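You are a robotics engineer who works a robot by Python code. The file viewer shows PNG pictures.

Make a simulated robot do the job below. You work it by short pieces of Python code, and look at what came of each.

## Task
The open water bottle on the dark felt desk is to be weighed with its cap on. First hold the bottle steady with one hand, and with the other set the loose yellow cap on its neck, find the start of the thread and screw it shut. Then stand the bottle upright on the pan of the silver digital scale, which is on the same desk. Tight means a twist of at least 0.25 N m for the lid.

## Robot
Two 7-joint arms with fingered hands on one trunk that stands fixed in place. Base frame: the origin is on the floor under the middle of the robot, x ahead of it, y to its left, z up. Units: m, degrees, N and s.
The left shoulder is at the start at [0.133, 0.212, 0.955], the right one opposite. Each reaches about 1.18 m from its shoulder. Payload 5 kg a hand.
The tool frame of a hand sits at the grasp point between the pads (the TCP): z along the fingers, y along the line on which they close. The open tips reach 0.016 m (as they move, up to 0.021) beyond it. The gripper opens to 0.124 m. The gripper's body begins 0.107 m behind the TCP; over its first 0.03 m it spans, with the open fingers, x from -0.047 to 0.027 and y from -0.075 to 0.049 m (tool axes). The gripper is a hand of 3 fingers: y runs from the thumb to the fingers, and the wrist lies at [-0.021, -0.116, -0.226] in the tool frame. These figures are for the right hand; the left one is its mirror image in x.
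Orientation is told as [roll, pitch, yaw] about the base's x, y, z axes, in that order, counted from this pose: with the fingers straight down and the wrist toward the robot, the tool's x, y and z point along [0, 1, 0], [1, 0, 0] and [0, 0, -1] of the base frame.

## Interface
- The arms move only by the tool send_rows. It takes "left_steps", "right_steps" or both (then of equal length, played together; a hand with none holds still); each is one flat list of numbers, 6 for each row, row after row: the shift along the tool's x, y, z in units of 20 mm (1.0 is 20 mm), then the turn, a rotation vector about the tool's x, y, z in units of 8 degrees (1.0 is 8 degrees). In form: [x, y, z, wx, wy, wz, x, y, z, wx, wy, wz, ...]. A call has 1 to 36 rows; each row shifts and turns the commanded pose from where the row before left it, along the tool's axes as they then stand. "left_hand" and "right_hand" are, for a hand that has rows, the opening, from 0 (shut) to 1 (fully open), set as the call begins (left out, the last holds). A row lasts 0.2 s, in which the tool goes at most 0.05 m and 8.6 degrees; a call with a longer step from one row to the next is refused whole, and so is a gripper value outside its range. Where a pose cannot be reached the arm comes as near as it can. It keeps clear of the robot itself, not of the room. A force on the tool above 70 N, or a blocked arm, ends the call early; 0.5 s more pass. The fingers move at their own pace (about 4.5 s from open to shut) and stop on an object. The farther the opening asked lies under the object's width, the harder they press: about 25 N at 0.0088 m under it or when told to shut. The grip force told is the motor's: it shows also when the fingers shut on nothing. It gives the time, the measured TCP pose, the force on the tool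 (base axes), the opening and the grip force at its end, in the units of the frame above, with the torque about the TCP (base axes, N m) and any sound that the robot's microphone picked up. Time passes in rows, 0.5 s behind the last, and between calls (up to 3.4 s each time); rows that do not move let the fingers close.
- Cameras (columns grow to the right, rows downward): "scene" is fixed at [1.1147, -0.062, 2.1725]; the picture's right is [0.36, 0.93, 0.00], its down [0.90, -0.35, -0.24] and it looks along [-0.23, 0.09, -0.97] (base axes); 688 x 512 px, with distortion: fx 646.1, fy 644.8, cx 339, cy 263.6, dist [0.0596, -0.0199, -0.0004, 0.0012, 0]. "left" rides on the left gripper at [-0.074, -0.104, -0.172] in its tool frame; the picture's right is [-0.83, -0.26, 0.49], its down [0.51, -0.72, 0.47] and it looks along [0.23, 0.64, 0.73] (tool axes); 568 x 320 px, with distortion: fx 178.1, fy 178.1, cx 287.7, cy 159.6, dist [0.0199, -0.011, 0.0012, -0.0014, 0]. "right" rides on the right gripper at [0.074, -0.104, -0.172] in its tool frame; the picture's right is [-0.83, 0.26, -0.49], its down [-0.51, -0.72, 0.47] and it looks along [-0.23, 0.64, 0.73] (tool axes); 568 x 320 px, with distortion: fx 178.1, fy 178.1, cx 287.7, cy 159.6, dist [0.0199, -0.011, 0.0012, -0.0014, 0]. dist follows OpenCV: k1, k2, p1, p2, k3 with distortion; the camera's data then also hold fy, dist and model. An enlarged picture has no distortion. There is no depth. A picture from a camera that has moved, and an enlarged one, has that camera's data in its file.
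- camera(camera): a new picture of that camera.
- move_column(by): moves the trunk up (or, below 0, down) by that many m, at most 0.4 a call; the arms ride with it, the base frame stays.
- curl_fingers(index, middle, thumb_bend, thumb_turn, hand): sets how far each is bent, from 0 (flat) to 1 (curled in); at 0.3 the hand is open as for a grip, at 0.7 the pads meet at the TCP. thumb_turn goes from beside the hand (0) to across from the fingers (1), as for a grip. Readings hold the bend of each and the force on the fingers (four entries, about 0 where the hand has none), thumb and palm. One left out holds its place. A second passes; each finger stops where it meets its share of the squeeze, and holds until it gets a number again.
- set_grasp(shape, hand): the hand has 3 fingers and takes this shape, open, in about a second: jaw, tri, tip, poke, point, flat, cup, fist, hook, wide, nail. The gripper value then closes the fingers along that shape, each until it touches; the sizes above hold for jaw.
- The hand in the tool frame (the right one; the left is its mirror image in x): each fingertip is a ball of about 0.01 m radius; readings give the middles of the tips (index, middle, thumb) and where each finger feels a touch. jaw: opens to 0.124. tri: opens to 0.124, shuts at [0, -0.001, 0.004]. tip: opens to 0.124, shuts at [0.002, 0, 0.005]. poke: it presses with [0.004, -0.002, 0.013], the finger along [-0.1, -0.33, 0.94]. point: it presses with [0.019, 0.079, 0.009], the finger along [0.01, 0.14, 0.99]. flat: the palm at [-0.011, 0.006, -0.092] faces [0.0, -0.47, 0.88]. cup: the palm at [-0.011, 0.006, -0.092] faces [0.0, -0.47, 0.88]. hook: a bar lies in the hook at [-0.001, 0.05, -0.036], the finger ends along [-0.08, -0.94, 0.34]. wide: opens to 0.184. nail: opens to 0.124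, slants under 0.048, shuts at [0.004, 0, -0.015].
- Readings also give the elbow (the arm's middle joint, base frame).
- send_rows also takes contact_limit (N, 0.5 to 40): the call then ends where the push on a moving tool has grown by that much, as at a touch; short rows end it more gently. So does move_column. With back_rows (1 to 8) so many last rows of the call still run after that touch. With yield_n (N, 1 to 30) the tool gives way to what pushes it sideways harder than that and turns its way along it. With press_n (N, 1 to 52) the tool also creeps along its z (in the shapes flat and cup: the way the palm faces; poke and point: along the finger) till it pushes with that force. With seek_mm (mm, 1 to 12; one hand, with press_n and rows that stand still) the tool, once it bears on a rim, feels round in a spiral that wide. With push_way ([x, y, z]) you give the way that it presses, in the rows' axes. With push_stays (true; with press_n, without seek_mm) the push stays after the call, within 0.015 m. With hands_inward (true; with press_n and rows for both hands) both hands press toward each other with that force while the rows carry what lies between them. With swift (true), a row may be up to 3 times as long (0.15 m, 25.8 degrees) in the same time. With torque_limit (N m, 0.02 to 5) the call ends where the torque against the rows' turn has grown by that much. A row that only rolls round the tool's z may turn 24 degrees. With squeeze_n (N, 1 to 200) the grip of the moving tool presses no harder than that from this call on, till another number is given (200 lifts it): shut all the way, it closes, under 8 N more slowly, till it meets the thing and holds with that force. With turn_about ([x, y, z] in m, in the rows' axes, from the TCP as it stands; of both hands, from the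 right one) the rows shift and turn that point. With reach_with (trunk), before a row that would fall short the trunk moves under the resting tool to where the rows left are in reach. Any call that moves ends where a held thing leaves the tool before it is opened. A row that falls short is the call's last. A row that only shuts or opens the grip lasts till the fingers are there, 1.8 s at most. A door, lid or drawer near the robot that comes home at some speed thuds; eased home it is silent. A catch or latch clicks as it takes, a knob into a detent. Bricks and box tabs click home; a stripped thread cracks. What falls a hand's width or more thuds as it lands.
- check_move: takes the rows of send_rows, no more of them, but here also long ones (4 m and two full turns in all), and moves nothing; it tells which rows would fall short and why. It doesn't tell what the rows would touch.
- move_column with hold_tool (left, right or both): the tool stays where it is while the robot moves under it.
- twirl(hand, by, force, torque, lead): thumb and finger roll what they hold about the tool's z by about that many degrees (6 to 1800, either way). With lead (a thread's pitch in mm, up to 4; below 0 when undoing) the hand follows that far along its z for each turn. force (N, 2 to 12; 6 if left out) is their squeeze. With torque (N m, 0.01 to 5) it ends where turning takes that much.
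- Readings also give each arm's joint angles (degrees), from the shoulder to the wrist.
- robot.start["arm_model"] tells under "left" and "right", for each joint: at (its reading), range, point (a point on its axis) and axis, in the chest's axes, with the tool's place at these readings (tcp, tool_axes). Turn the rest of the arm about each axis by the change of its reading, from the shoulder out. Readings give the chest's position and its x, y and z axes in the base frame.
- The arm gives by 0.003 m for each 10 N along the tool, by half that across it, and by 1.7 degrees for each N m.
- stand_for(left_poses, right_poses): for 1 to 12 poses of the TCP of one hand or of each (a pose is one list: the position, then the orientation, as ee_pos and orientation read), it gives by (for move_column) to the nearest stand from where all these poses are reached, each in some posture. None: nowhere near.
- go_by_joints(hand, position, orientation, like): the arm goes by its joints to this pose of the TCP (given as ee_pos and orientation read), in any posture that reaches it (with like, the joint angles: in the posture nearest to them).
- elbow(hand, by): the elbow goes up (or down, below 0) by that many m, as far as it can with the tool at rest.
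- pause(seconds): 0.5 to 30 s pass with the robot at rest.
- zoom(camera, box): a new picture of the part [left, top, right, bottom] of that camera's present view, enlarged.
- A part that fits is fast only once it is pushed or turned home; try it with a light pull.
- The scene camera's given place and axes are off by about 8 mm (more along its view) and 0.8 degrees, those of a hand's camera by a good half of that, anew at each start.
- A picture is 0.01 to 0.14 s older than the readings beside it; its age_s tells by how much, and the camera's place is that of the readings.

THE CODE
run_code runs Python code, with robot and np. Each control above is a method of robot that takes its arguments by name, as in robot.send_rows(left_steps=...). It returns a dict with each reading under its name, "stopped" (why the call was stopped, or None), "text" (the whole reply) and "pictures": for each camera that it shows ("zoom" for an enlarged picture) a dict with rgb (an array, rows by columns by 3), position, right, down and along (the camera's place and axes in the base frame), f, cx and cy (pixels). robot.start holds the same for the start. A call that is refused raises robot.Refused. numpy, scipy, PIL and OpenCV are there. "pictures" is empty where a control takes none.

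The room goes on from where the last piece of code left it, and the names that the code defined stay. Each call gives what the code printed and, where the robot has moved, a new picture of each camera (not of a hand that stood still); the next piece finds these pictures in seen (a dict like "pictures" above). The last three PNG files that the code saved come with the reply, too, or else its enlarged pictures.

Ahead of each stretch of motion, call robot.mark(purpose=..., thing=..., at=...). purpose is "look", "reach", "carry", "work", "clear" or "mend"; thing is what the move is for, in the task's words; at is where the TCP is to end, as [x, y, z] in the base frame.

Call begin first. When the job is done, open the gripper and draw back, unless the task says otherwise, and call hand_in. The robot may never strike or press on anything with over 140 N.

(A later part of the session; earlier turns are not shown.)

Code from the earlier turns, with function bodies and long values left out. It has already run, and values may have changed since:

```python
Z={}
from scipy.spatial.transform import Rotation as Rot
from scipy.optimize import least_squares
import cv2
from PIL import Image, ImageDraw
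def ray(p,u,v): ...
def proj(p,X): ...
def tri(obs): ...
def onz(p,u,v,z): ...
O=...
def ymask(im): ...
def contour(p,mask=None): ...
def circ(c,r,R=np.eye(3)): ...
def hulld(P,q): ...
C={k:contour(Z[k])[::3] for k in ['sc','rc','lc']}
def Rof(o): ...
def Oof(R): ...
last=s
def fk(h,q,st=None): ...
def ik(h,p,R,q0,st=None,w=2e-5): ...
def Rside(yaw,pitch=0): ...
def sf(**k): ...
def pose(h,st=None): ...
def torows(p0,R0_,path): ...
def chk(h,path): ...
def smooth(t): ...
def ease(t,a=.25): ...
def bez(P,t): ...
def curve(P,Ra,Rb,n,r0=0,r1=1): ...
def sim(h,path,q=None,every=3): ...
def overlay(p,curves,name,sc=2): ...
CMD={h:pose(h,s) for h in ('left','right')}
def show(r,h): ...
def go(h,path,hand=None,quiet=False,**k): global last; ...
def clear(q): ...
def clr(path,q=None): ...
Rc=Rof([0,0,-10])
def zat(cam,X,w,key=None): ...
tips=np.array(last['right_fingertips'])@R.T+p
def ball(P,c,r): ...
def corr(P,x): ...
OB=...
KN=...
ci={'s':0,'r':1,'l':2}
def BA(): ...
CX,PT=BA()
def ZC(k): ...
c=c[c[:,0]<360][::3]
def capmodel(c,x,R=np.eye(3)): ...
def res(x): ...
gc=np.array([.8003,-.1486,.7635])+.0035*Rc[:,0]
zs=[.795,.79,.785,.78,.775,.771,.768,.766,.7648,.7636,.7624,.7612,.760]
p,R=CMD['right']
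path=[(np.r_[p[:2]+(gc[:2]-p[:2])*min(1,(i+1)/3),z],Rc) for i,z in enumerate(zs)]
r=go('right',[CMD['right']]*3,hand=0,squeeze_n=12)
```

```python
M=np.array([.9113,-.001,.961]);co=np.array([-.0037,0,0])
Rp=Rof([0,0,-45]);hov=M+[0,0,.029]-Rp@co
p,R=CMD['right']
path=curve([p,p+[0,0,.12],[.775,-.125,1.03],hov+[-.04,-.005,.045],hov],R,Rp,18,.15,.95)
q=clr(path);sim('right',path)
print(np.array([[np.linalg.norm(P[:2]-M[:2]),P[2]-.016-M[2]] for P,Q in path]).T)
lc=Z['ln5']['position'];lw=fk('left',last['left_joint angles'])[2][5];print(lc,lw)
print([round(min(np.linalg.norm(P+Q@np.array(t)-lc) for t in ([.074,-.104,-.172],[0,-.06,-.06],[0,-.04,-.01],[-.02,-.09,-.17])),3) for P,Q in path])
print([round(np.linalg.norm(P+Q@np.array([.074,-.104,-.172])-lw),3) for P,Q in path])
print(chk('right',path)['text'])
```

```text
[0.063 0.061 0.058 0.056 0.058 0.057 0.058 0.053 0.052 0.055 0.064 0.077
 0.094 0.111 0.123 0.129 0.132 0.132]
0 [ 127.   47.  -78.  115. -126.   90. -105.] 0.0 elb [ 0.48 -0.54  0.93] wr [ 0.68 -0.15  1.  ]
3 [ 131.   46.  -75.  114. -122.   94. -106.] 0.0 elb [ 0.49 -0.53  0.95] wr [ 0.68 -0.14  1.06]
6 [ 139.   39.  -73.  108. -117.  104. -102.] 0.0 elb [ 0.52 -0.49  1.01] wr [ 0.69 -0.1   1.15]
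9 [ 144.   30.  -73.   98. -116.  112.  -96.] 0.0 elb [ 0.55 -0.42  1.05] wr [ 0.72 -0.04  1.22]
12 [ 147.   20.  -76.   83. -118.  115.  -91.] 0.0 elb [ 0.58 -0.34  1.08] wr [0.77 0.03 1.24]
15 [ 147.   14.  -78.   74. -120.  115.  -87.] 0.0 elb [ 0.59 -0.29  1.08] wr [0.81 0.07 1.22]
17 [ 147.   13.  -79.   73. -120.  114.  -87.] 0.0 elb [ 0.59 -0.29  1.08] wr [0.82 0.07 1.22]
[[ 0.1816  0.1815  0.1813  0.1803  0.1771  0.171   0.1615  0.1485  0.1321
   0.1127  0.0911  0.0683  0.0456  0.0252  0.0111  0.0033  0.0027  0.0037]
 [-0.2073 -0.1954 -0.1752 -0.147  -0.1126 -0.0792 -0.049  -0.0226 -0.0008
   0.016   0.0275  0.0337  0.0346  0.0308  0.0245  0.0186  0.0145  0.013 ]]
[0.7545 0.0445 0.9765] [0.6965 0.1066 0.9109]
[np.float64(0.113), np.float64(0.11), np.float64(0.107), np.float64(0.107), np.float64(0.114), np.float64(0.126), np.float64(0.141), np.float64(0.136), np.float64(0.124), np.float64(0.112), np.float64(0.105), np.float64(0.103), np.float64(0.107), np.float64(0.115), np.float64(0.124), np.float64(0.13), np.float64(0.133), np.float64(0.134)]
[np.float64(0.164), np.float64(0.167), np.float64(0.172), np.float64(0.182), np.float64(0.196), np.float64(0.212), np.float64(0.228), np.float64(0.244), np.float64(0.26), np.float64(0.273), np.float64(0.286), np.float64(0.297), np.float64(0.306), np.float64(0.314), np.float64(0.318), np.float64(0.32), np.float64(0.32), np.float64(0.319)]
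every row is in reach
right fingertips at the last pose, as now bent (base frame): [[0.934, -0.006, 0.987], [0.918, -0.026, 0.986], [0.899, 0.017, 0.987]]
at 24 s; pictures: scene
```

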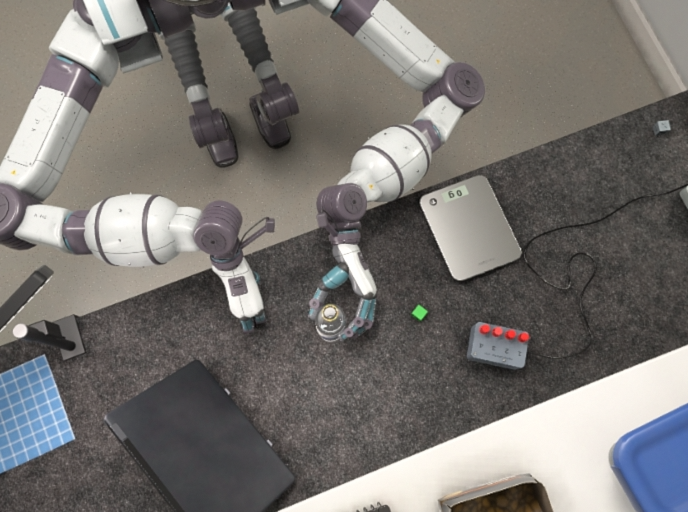

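```python
robot.mark(purpose='carry',thing='yellow cap',at=list(hov))
r=go('right',path)
zat('left',M+[0,0,.005],130,'lh');zat('right',M+[0,0,.005],100,'rh');zat('scene',M,90,'sh');
```

```text
stopped: None t 28.0
   right_ee_pos: [0.9137, 0.0009, 0.9892]
   right_orientation: [0.0, 0.2, -44.9]
   right_ft_force: [0.7, 0.9, -1.0]
   right_wrist_torque: [0.01, -0.01, -0.02]
   right_width: 0.0209
   right_grasp_force: 8.6
   right_shape: jaw
   right_bend: [0.64, 0.62, 0.63, 1.0]
   right_finger forces: [3.8, 5.1, 0.1, 0.1, 8.2, 0.0]
   right_fingertips: [[0.0075, 0.0191, 0.0044], [-0.0152, 0.0227, 0.0061], [0.0005, -0.0229, 0.0039]]
   right_touch: [[0.004, 0.0131, 0.0056], [-0.0133, 0.0148, 0.0045], [-0.0021, -0.0159, 0.0045]]
   right_joint angles: [152.1, 13.8, -87.5, 72.6, -111.5, 109.2, -84.6]
   right_elbow: [0.5795, -0.2901, 1.1124]
   right joints allow a turn about the tool's z of: [60.0, -80.0]
   trunk travel left (down, up): [-0.151, 0.412]
   chest position: [0.118, 0.0003, 0.97]
at 28 s; pictures: scene, right, 118_zoom.png, 120_zoom.png, 122_zoom.png
```

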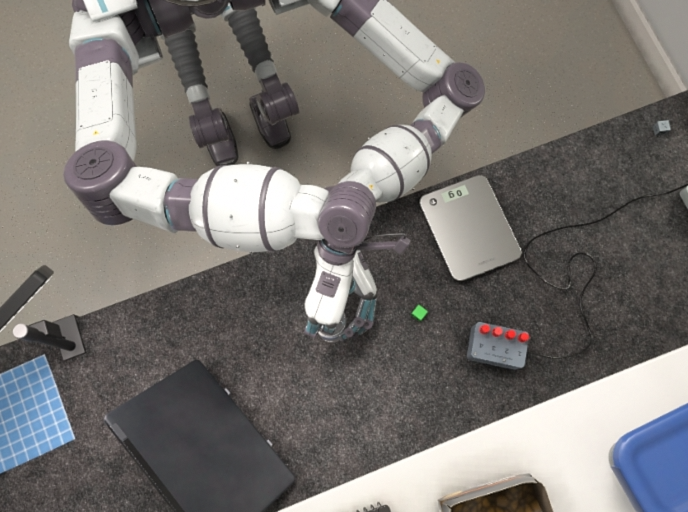

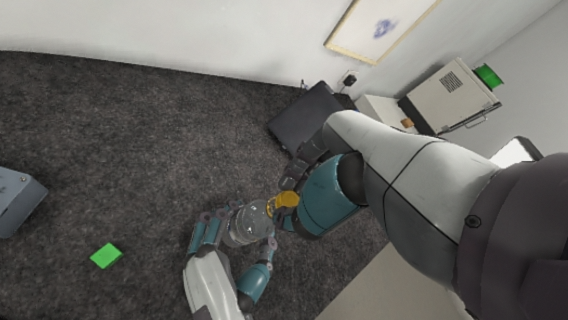

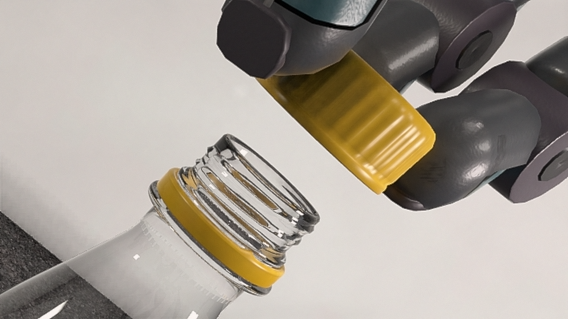

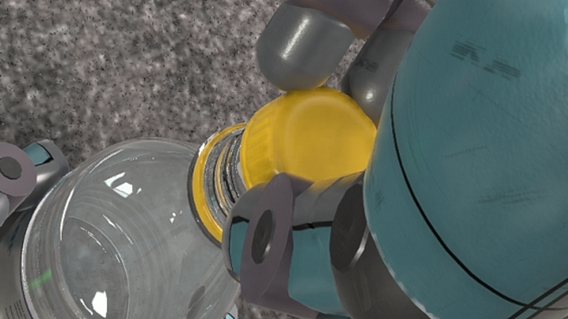

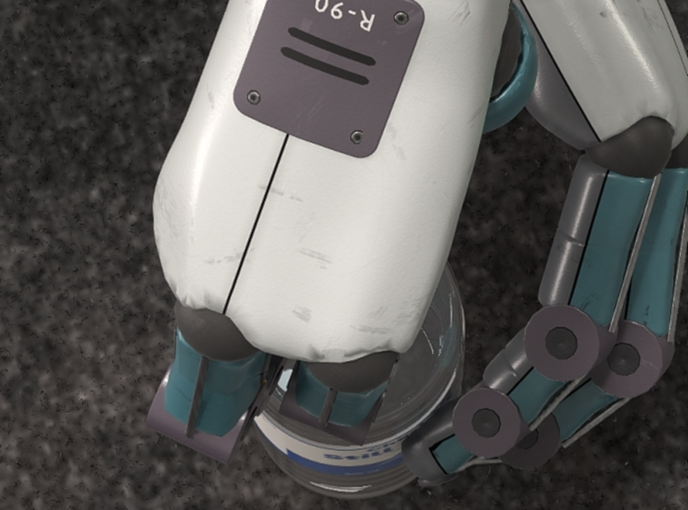

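```python
def rect(P,X,f=2600,size=(900,900)):
    a=X-P['position'];a/=np.linalg.norm(a);rt=np.cross(a,[0,0,1.]);rt/=np.linalg.norm(rt);dn=np.cross(a,rt)
    Q=dict(position=P['position'],right=rt,down=dn,along=a,f=f,cx=size[0]/2,cy=size[1]/2)
    K=lambda P:np.array([[P['f'],0,P['cx']],[0,P['f'],P['cy']],[0,0,1]])@np.stack([P['right'],P['down'],P['along']])
    Q['rgb']=cv2.warpPerspective(P['rgb'],K(Q)@np.linalg.inv(K(P)),size,flags=cv2.INTER_CUBIC);return Q
p,R=pose('right');ct=p+R@co-[0,0,.0027]
Q=rect(ZC('lh'),M+[0,0,.005])
cur=[circ(M,.0125),circ(M-[0,0,.0155],.0158),circ(ct,.0135),circ(ct-[0,0,.013],.0158)]
overlay(Q,cur,'a.png',1);overlay(ZC('rh'),cur,'b.png')
overlay(ZC('rc4'),[circ([.8004,-.149,.763],.0135),circ([.8004,-.149,.75],.0158)],'c.png')
```

```text
at 28 s; pictures: a.png, b.png, c.png
```

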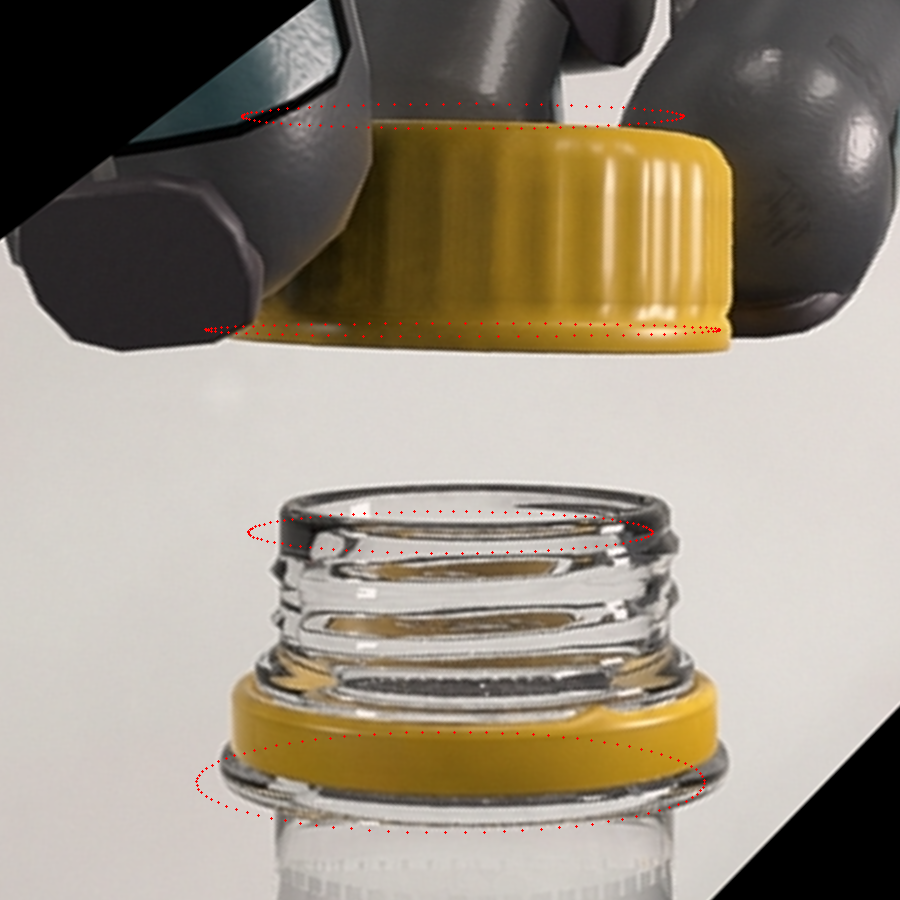

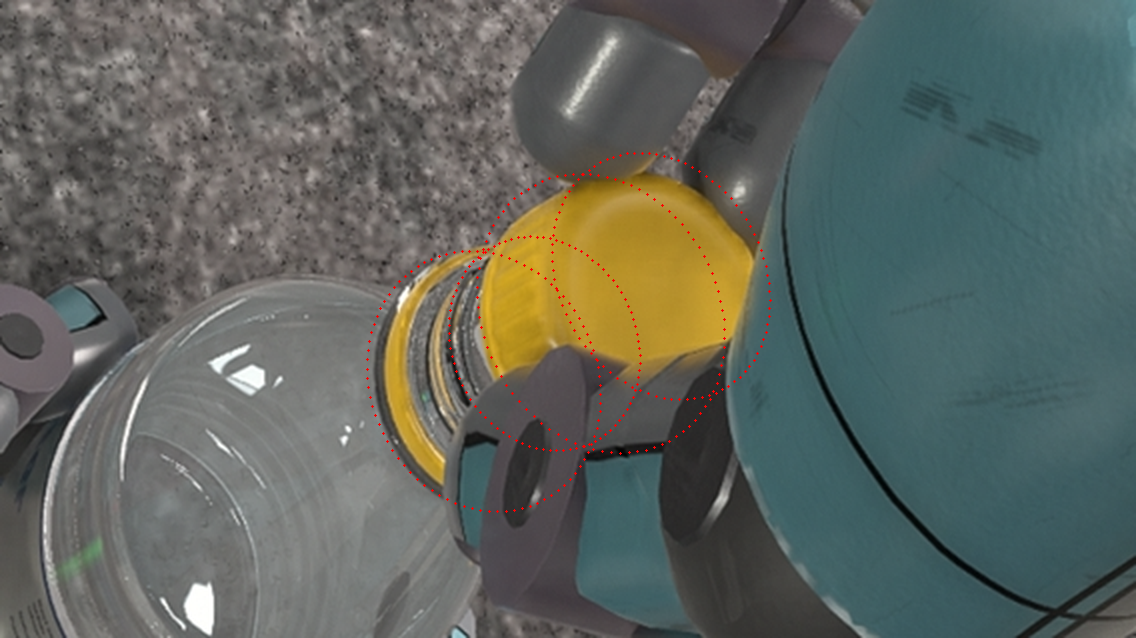

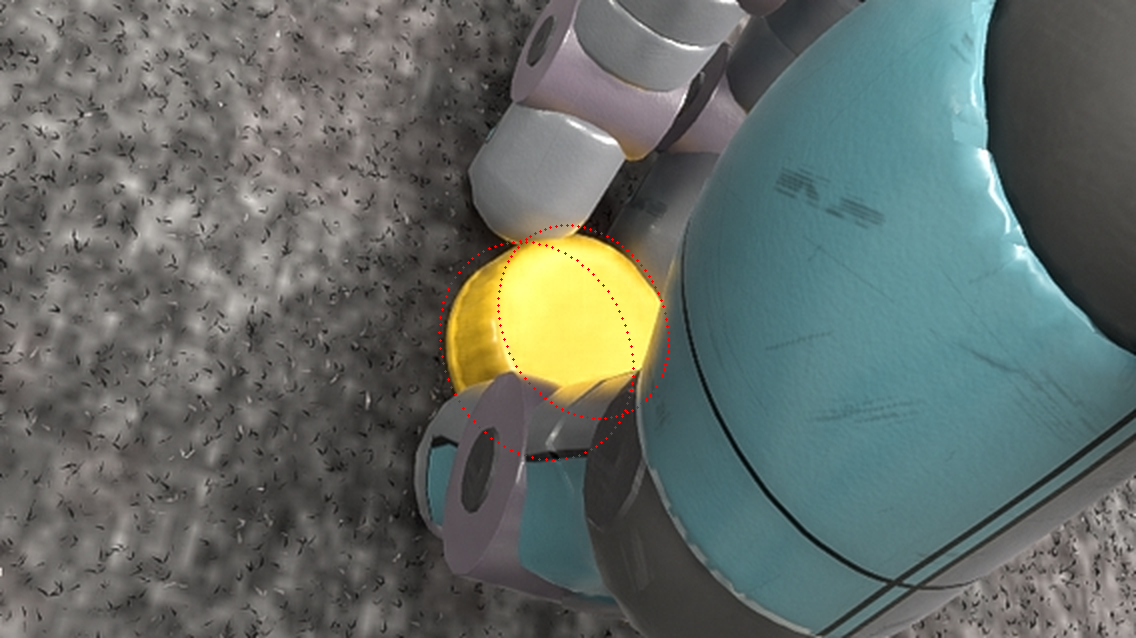

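```python
def edgepts(P,pts,thr=None,sc=1):
    # refine hand-given outline points to the strongest yellow edge along the normal
    from scipy.ndimage import map_coordinates,gaussian_filter
    im=P['rgb'].astype(float);Y=gaussian_filter(im[...,0]-im[...,2],.7)
    pts=(np.array(pts,float)+.5)/sc-.5;out=[]
    for a,b in zip(pts,pts[1:]):
        n=np.array([b[1]-a[1],a[0]-b[0]]);n/=np.linalg.norm(n)
        for t in (0,.33,.66):
            q=a+(b-a)*t;ss=np.arange(-4,4.01,.25);v=map_coordinates(Y,(q+ss[:,None]*n).T[::-1],order=1)
            g=np.abs(np.gradient(v))**3;out.append(q+n*(g@ss/g.sum()))
    return np.array(out)
eL=np.vstack([edgepts(Q,[(245,339),(300,344),(400,348),(500,351),(600,352),(700,351),(722,350)]),edgepts(Q,[(733,305),(733,250),(733,190)]),edgepts(Q,[(385,120),(450,120),(550,123),(620,126),(690,134),(715,149),(729,175)])])
eR=np.vstack([edgepts(ZC('rh'),[(496,372),(484,335),(482,290),(492,252),(515,222),(560,193)],sc=2),edgepts(ZC('rh'),[(655,172),(690,188),(725,222),(750,255)],sc=2)])
eD=np.vstack([edgepts(ZC('rc2'),[(243,233),(225,210),(215,180),(218,148),(235,123),(265,104),(290,99),(320,110),(345,135),(355,170),(350,200)])])
def res(x):
    Rt=Rot.from_rotvec([x[3],x[4],0]).as_matrix();d=[x[5],x[5],x[6],x[7]]
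    m=capmodel(x[:3],d,Rt)
    return np.r_[hulld(proj(Q,m),eL)/2,hulld(proj(ZC('rh'),m),eR),hulld(proj(ZC('rc2'),capmodel(np.r_[x[8:10],.75+x[6]],d)),eD)]
r=least_squares(res,np.r_[ct,0,0,.0153,.013,.002,.8,-.149],x_scale=1e-3,loss='soft_l1');xc=r.x
Rt=Rot.from_rotvec([xc[3],xc[4],0]).as_matrix()
print('cap top',xc[:3],'tilt',np.degrees(xc[3:5]),'dims',xc[5:8],xc[8:],np.std(r.fun));cb=xc[:3]-xc[6]*Rt[:,2];print('cap bottom',cb,'in tool',R.T@(cb-p),R.T@(xc[:3]-p))
# yellow ring on the neck
nL=np.vstack([edgepts(Q,[(232,695),(232,735)]),edgepts(Q,[(718,695),(718,735)]),edgepts(Q,[(240,755),(280,774),(350,788),(420,793),(500,793),(600,786),(670,772),(710,752)])])
nR=edgepts(ZC('rh'),[(440,480),(410,450),(390,405),(385,360),(395,315),(412,292)],sc=2)
def rn(x):
    m=np.vstack([circ(x[:3],x[3]),circ(x[:3]+[0,0,.003],x[3])])
    return np.r_[hulld(proj(Q,m),nL)/2,hulld(proj(ZC('rh'),m),nR)]
r=least_squares(rn,np.r_[M-[0,0,.013],.015],x_scale=1e-3,loss='soft_l1');xn=r.x;print('ring bottom',xn,np.std(r.fun))
o,d=ray(Q,475,503);mz=(o+d*np.linalg.norm(xn[:2]-o[:2])/np.linalg.norm(d[:2]));print('mouth',mz)
cur=[capmodel(xc[:3],[xc[5],xc[5],xc[6],xc[7]],Rt)[::2],circ(xn[:3],xn[3]),circ(mz,.012)]
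overlay(Q,cur,'a.png',1);overlay(ZC('rh'),cur,'b.png')
```

```text
cap top [ 0.9083 -0.0015  0.9856] tilt [ 1.2078 -0.9409] dims [0.0159 0.0126 0.004 ] [ 0.8    -0.1495] 1.2405038641597983
cap bottom [ 0.9085 -0.0012  0.973 ] in tool [-0.0052 -0.0022  0.0162] [-0.0055 -0.0022  0.0036]
ring bottom [ 0.9103 -0.0018  0.9478  0.0154] 2.119370064641938
mouth [ 0.9102 -0.0023  0.9628]
at 28 s; pictures: a.png, b.png
```

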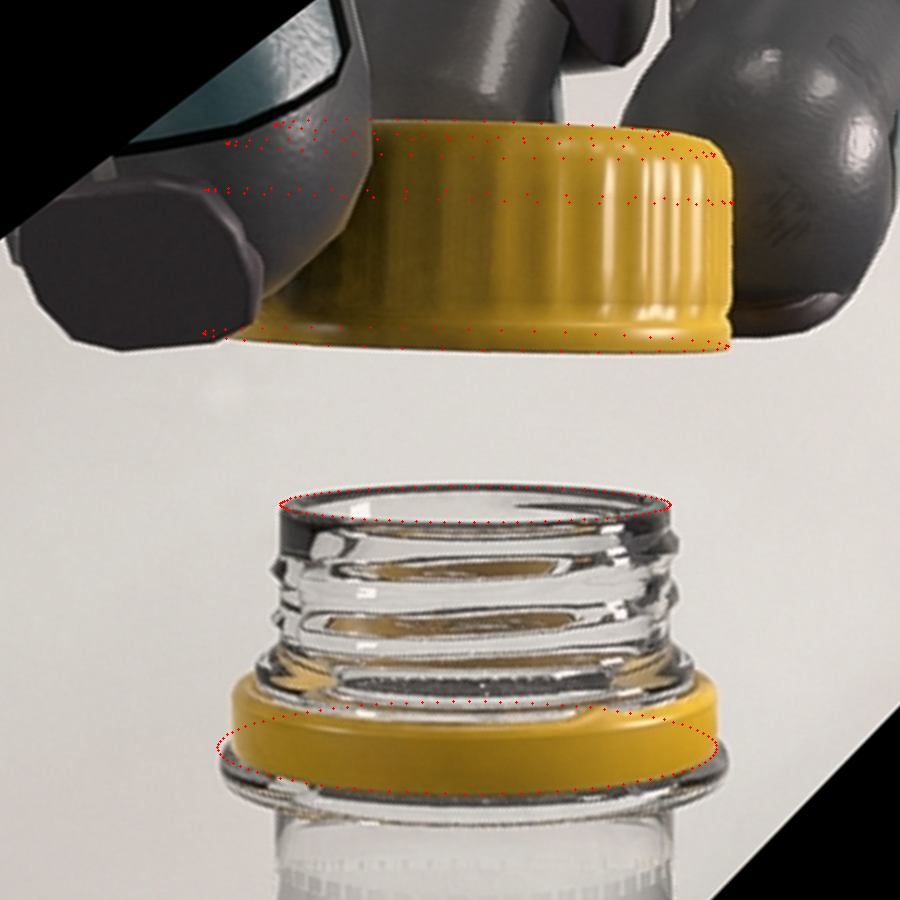

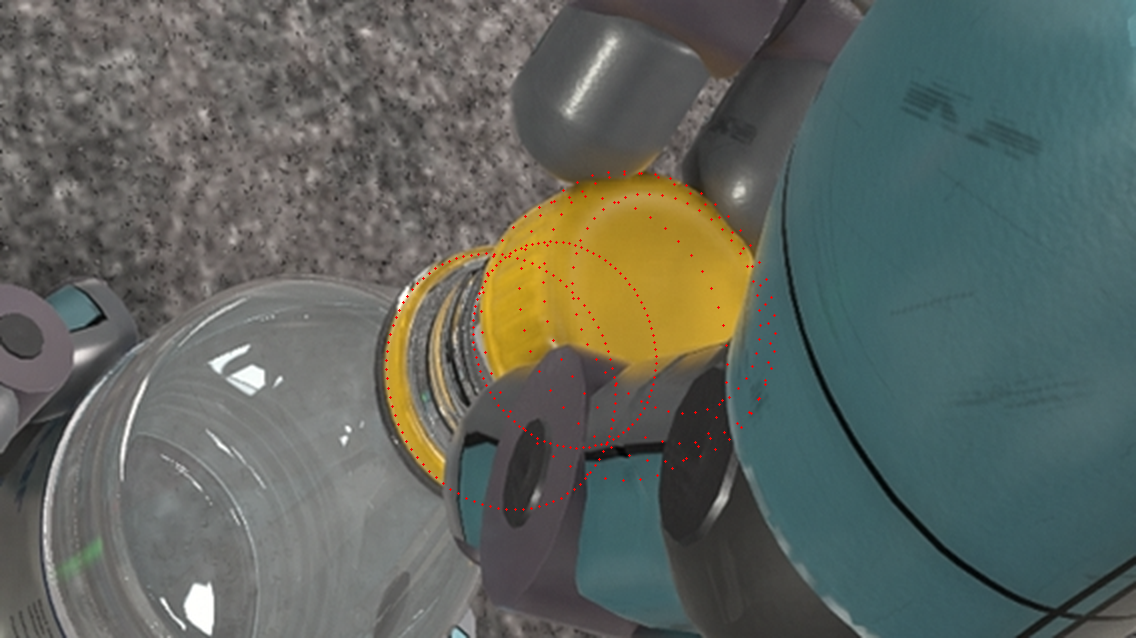

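```python
nS=np.array([(232.5,700),(232.5,730),(718,700),(718,730)])
def rn(x):
    m=np.vstack([circ(x[:3],x[3]),circ(x[:3]+[0,0,.003],x[3])])
    return np.r_[hulld(proj(Q,m),nS)*2,hulld(proj(Q,m),nL[6:])/2,hulld(proj(ZC('rh'),m),nR)]
r=least_squares(rn,np.r_[M-[0,0,.013],.015],x_scale=1e-3,loss='soft_l1');xn=r.x;print('ring bottom',xn,r.fun.round(1))
for rr in (.015,.0153,.0156):
    f=lambda x:res(np.r_[x[:5],rr,x[5],.0028,x[6:8]])
    r=least_squares(f,np.r_[ct,0,0,.013,.8,-.149],x_scale=1e-3,loss='soft_l1');x=r.x
    Rt=Rot.from_rotvec([x[3],x[4],0]).as_matrix();cb=x[:3]-x[5]*Rt[:,2]
    print(rr,'bottom',cb,'tilt',np.degrees(x[3:5]),x[5],'tool',R.T@(cb-p),r.cost,np.std(r.fun[-len(eD):]))
```

```text
ring bottom [ 0.9111 -0.0025  0.9475  0.0151] [-0.8 -0.8  0.1  0.1 -1.  -1.3 -0.7 -0.2 -0.2  0.4  0.7  0.6  0.5  0.6
  0.5  0.2  0.3 -0.1 -0.3 -0.2 -0.8 -1.1 -1.2 -2.2 -2.8  4.7  6.   6.
  5.7  5.4  5.   4.5  4.   3.6  3.   2.5  1.9  1.2  0.5 -0. ]
0.015 bottom [ 0.9086 -0.002   0.9725] tilt [1.4277 0.862 ] 0.012790708088544546 tool [-0.0057 -0.0015  0.0167] 118.42314702656496 0.9180150507628783
0.0153 bottom [ 0.9084 -0.0017  0.9726] tilt [1.3976 0.7374] 0.012711312830276386 tool [-0.0056 -0.0019  0.0167] 74.87338202862958 0.5330177139159582
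0.0156 bottom [ 0.9083 -0.0013  0.9727] tilt [1.3765 0.3877] 0.012610107501158648 tool [-0.0054 -0.0022  0.0165] 51.33229693363555 0.6747226014166473
at 28 s; pictures: none, as the robot has not moved
```

```python
zat('right',M-[0,0,.02],130,'rh2')
Q2=rect(ZC('rh2'),np.array([.9105,-.002,.94]),f=2400,size=(900,900))
cur=[circ([.9105,-.002,.9467],.0158),circ([.9105,-.002,.885],.0315),circ([.9084,-.0017,.9726],.0153),circ([.9084,-.0019,.9853],.0125)]
overlay(Q2,cur,'a.png',1)
```

```text
at 28 s; pictures: a.png
```

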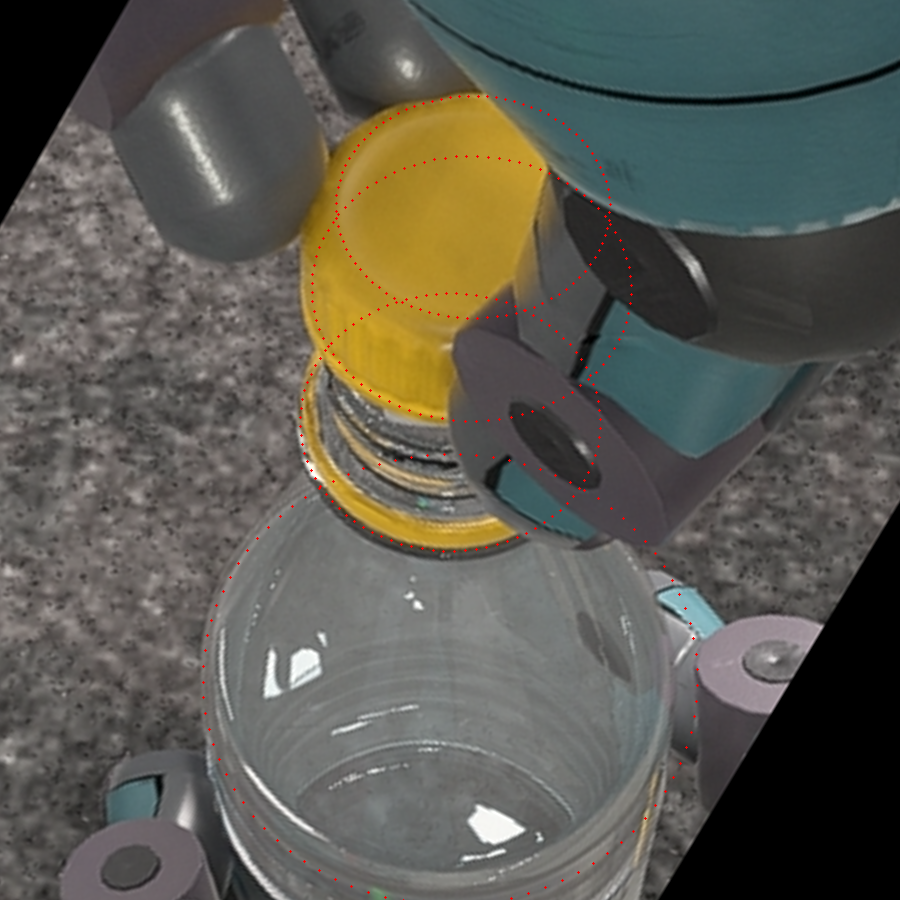

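```python
co=np.array([-.0064,-.0003,.012])
p,R=CMD['right'];A=p+R@co+[.0018,-.0001,0];print(A)
Rl=Rot.from_rotvec(np.radians(-1.3)*np.array([.96,-.28,0])).as_matrix()@R
ds=[.002,.005,.008,.010,.0115,.013,.0145,.016,.0172,.0184,.0196,.0208,.022,.023]
path=[(A-[0,0,d]-Rl@co,Rl) for d in ds]
robot.mark(purpose='carry',thing='yellow cap',at=list(path[9][0]))
r=go('right',path,contact_limit=3)
def side(name='a.png'):
    zat('left',M+[0,0,.003],130,'lh');Q=rect(ZC('lh'),M+[0,0,.005],f=2600,size=(900,900));Image.fromarray(Q['rgb']).save(name);return Q
Q=side();print(r['left_ft_force'])
```

```text
[ 0.911  -0.0028  0.978 ]
stopped: stopped in row 12 (right hand): the force on the tool changed by as much as was asked; the commanded pose now lies on the row's line, as far along as the tool got t 31.0
   right_ee_pos: [0.9157, 0.003, 0.9729]
   right_orientation: [-1.2, -0.5, -44.8]
   right_ft_force: [0.7, 0.1, 1.2]
   right_wrist_torque: [0.01, -0.05, -0.01]
   right_width: 0.0212
   right_grasp_force: 12.5
   right_shape: jaw
   right_bend: [0.65, 0.62, 0.63, 1.0]
   right_finger forces: [5.6, 6.6, 0.0, 0.1, 11.1, 0.0]
   right_fingertips: [[0.0091, 0.0179, 0.0051], [-0.0166, 0.0223, 0.0052], [0.0003, -0.0217, 0.0044]]
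   right_touch: [[0.0032, 0.0119, 0.0058], [-0.0134, 0.0155, 0.0049], [-0.0017, -0.0142, 0.0041]]
   right_joint angles: [151.3, 13.5, -88.6, 73.0, -112.3, 109.0, -84.4]
   right_elbow: [0.5807, -0.2872, 1.1044]
   right joints allow a turn about the tool's z of: [60.0, -80.0]
   trunk travel left (down, up): [-0.151, 0.412]
   chest position: [0.1181, 0.0003, 0.97]
   stopped in row 12 (right hand): the force on the tool changed by as much as was asked; the commanded pose now lies on the row's line, as far along as the tool got
[1.1, -0.1, -3.7]
at 31 s; pictures: scene, right, a.png
```

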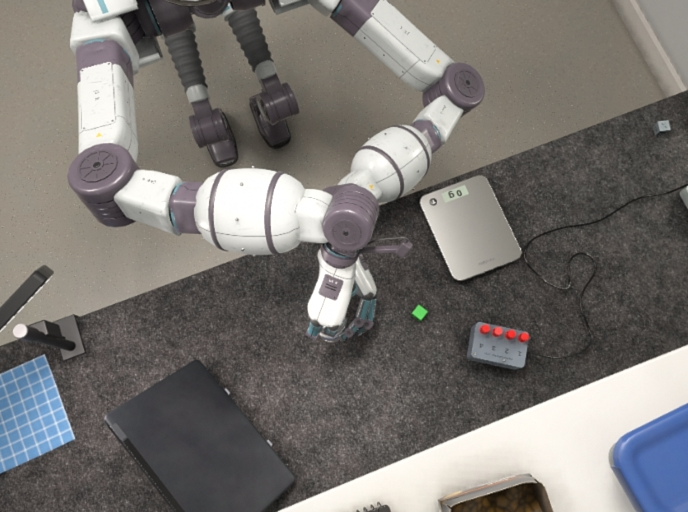

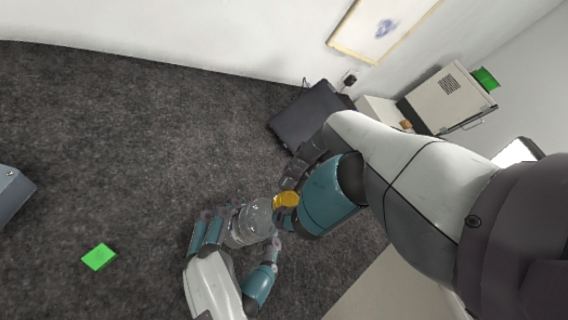

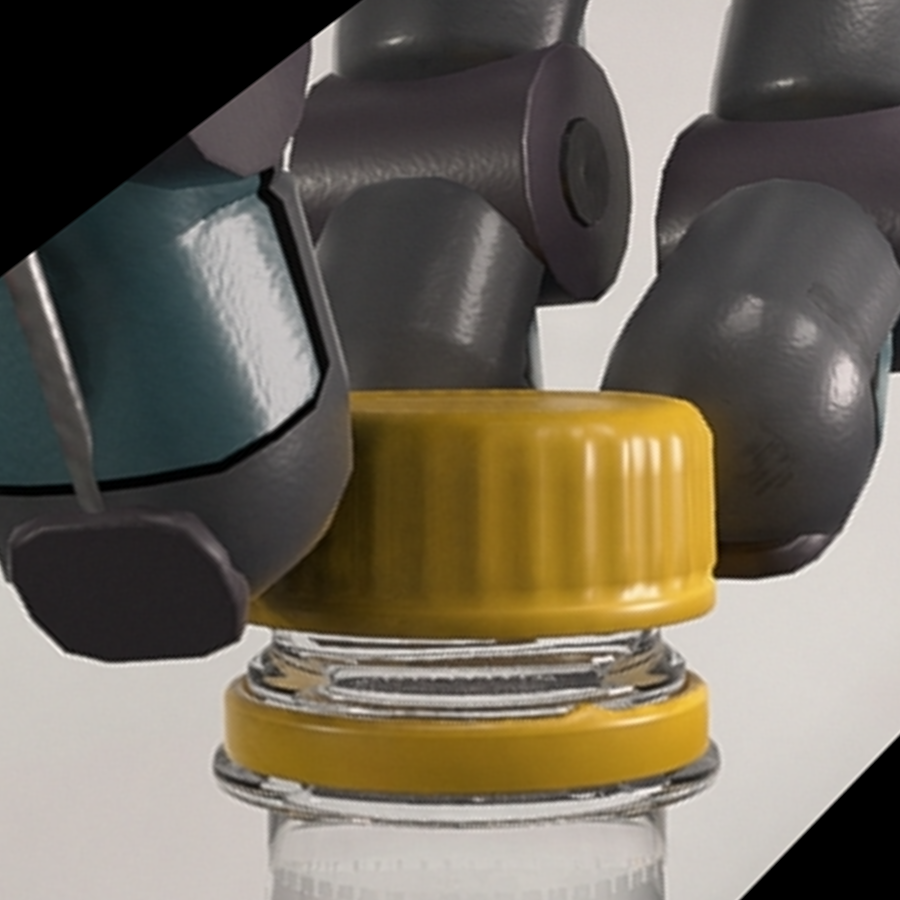

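```python
CMD['right']=(np.r_[path[-1][0][:2],last['right_ee_pos'][2]],Rl)
def Rz(a):return Rot.from_euler('z',a,degrees=True).as_matrix()
def turnpath(by,n,dz=0,dxy=(0,0),Rend=None):
    p,R=CMD['right'];c=p+R@co;out=[]
    for i in range(1,n+1):
        t=ease(i/n,.2);Qr=Rz(by*t)@R
        if Rend is not None:Qr=Qr@Rot.from_rotvec(t*Rot.from_matrix((Rz(by)@R).T@Rend).as_rotvec()).as_matrix()
        out.append((c+np.r_[dxy,dz]*t-Qr@co,Qr))
    return out
path=turnpath(75,12,dxy=(0,-.0003))
q=np.array(last['right_joint angles']);cl=[]
for P,Qr in path:
    q,e=ik('right',P,Qr,q);cl.append(clear(q))
c=chk('right',path);print(min(cl),q.round(),c['text'])
if min(cl)>.03 and 'every row is in reach' in c['text']:
    robot.mark(purpose='work',thing='yellow cap',at=list(path[-1][0]))
    r=go('right',path,press_n=3,torque_limit=.25)
    if not r['stopped']:CMD['right']=(np.r_[path[-1][0][:2],last['right_ee_pos'][2]],path[-1][1])
    Q=side();print(r['left_ft_force'],r['left_wrist_torque'])
```

```text
0.05562640479111174 [ 144.   28.  -78.   83.  -99.   75. -153.] every row is in reach
right fingertips at the last pose, as now bent (base frame): [[0.919, 0.018, 0.967], [0.935, -0.001, 0.968], [0.888, -0.009, 0.968]]
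stopped: None t 35.5
   right_ee_pos: [0.906, 0.0059, 0.9716]
   right_orientation: [-1.4, -0.7, 30.1]
   right_ft_force: [-0.6, 4.7, 2.2]
   right_wrist_torque: [0.0, 0.0, 0.0]
   right_width: 0.0176
   right_grasp_force: 11.6
   right_shape: jaw
   right_bend: [0.71, 0.64, 0.65, 1.0]
   right_finger forces: [0.0, 6.0, 0.1, 0.1, 7.9, 0.0]
   right_fingertips: [[0.0073, 0.0097, 0.0028], [-0.0159, 0.0185, 0.0043], [0.0, -0.0148, 0.002]]
   right_touch: [-, [-0.0181, 0.0118, 0.0046], [-0.008, -0.0101, 0.004]]
   right_joint angles: [144.3, 27.9, -77.9, 83.6, -99.7, 75.4, -152.9]
   right_elbow: [0.5634, -0.4007, 1.0519]
   right joints allow a turn about the tool's z of: [140.0, -10.0]
   trunk travel left (down, up): [-0.151, 0.412]
   chest position: [0.1179, 0.0001, 0.97]
[2.7, -7.1, -0.9] [0.22, -0.07, 0.05]
at 35 s; pictures: scene, right, a.png
```

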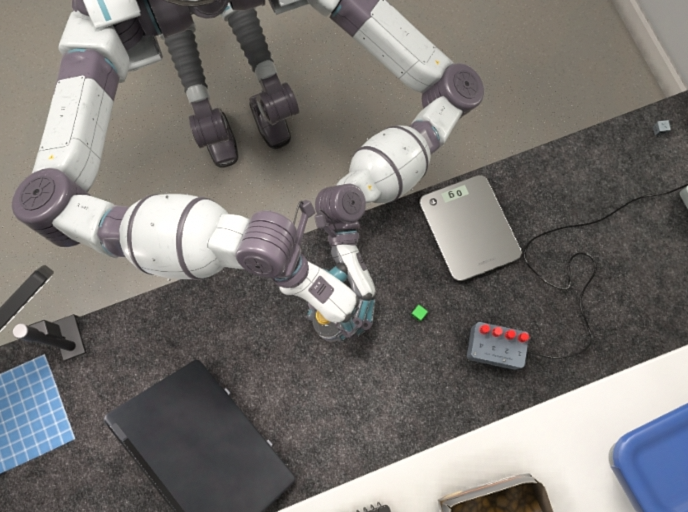

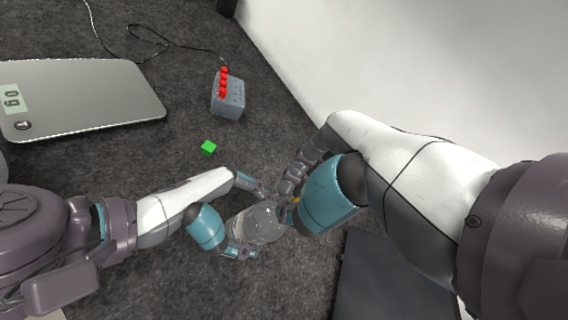

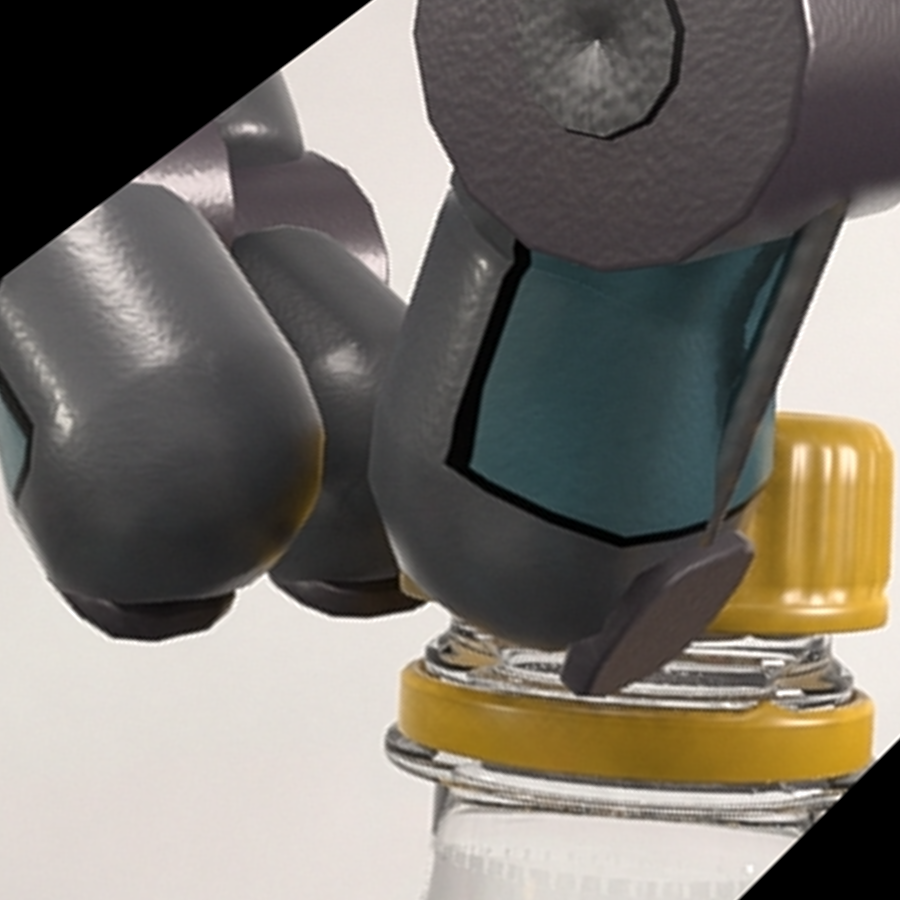

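```python
for k in last:
    if k.startswith('left'):print(k,last[k])
zat('scene',[.91,-.005,.9],80,'sx');zat('right',M-[0,0,.03],160,'rx');zat('left',M-[0,0,.07],340,'lx');
```

```text
left_ee_pos [0.9159, -0.0083, 0.8443]
left_orientation [-67.6, -0.3, 35.1]
left_ft_force [2.7, -7.1, -0.9]
left_wrist_torque [0.22, -0.07, 0.05]
left_width 0.0512
left_grasp_force 17.7
left_shape jaw
left_bend [0.54, 0.54, 0.52, 1.0]
left_finger forces [9.0, 6.7, 0.1, 0.0, 17.9, 0.1]
left_fingertips [[-0.0092, 0.034, 0.0057], [0.0152, 0.0346, 0.0049], [-0.0014, -0.0411, 0.0031]]
left_touch [[-0.0078, 0.0273, 0.0052], [0.0159, 0.0283, 0.0035], [0.0001, -0.0329, 0.0033]]
left_joint angles [103.6, 36.7, -59.3, 111.8, 15.6, -61.3, 131.6]
left_elbow [0.4943, 0.4745, 0.7743]
at 35 s; pictures: 136_zoom.png, 138_zoom.png, 140_zoom.png
```

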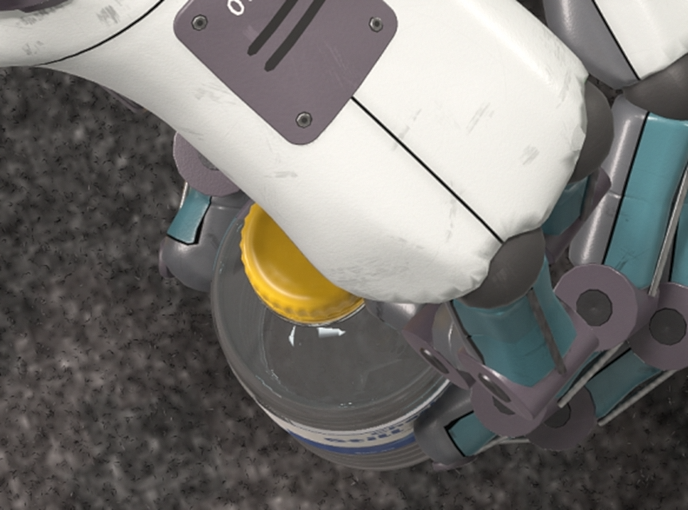

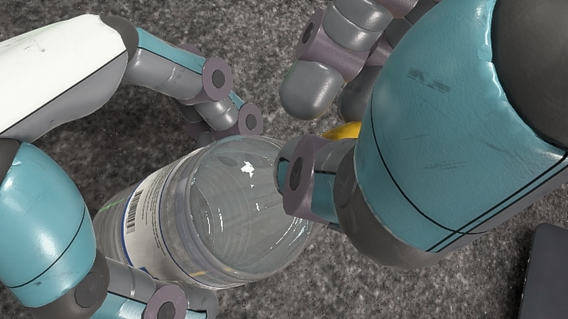

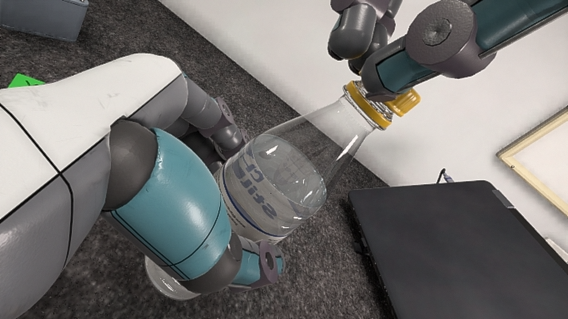

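```python
robot.mark(purpose='mend',thing='yellow cap',at=list(CMD['right'][0]))
r=go('right',[CMD['right']]*2,hand=.35)
Q=side();print(r['left_ft_force'],r['left_wrist_torque'],r['left_ee_pos'],r['left_finger forces'],r['left_touch'])
Z['sn7']=robot.zoom(camera='scene',box=[295,293,367,347])['pictures']['zoom'];Image.fromarray(Z['sn7']['rgb']).save('b.png')
zat('right',M-[0,0,.02],150,'rx');Image.fromarray(Z['rx']['rgb']).resize((1136,638),Image.LANCZOS).save('c.png')
```

```text
stopped: None t 37.6
   right_ee_pos: [0.9064, 0.0059, 0.9714]
   right_orientation: [-1.4, -0.7, 30.1]
   right_ft_force: [0.0, -0.3, 1.5]
   right_mean force: [-0.12, 1.54, 0.26]
   right_wrist_torque: [-0.02, 0.01, 0.02]
   right_width: 0.0434
   right_grasp_force: 0.1
   right_shape: jaw
   right_bend: [0.56, 0.56, 0.57, 1.0]
   right_finger forces: [0.0, 0.0, 0.0, 0.1, 0.1, 0.0]
   right_fingertips: [[0.0083, 0.0309, 0.0058], [-0.0144, 0.0319, 0.0046], [-0.001, -0.033, 0.0041]]
   right_joint angles: [144.3, 27.9, -77.8, 83.6, -99.8, 75.4, -152.9]
   right_elbow: [0.5634, -0.4007, 1.0519]
   right joints allow a turn about the tool's z of: [140.0, -10.0]
   trunk travel left (down, up): [-0.151, 0.412]
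   chest position: [0.1181, 0.0003, 0.97]
[0.8, 0.8, -2.8] [0.03, -0.01, -0.03] [0.9165, -0.0039, 0.8432] [11.3, 7.0, 0.1, 0.0, 17.0, 0.1] [[-0.0074, 0.0275, 0.0047], [0.0164, 0.0274, 0.0038], [-0.0005, -0.032, 0.0024]]
at 38 s; pictures: scene, right, left, a.png, b.png, c.png
```

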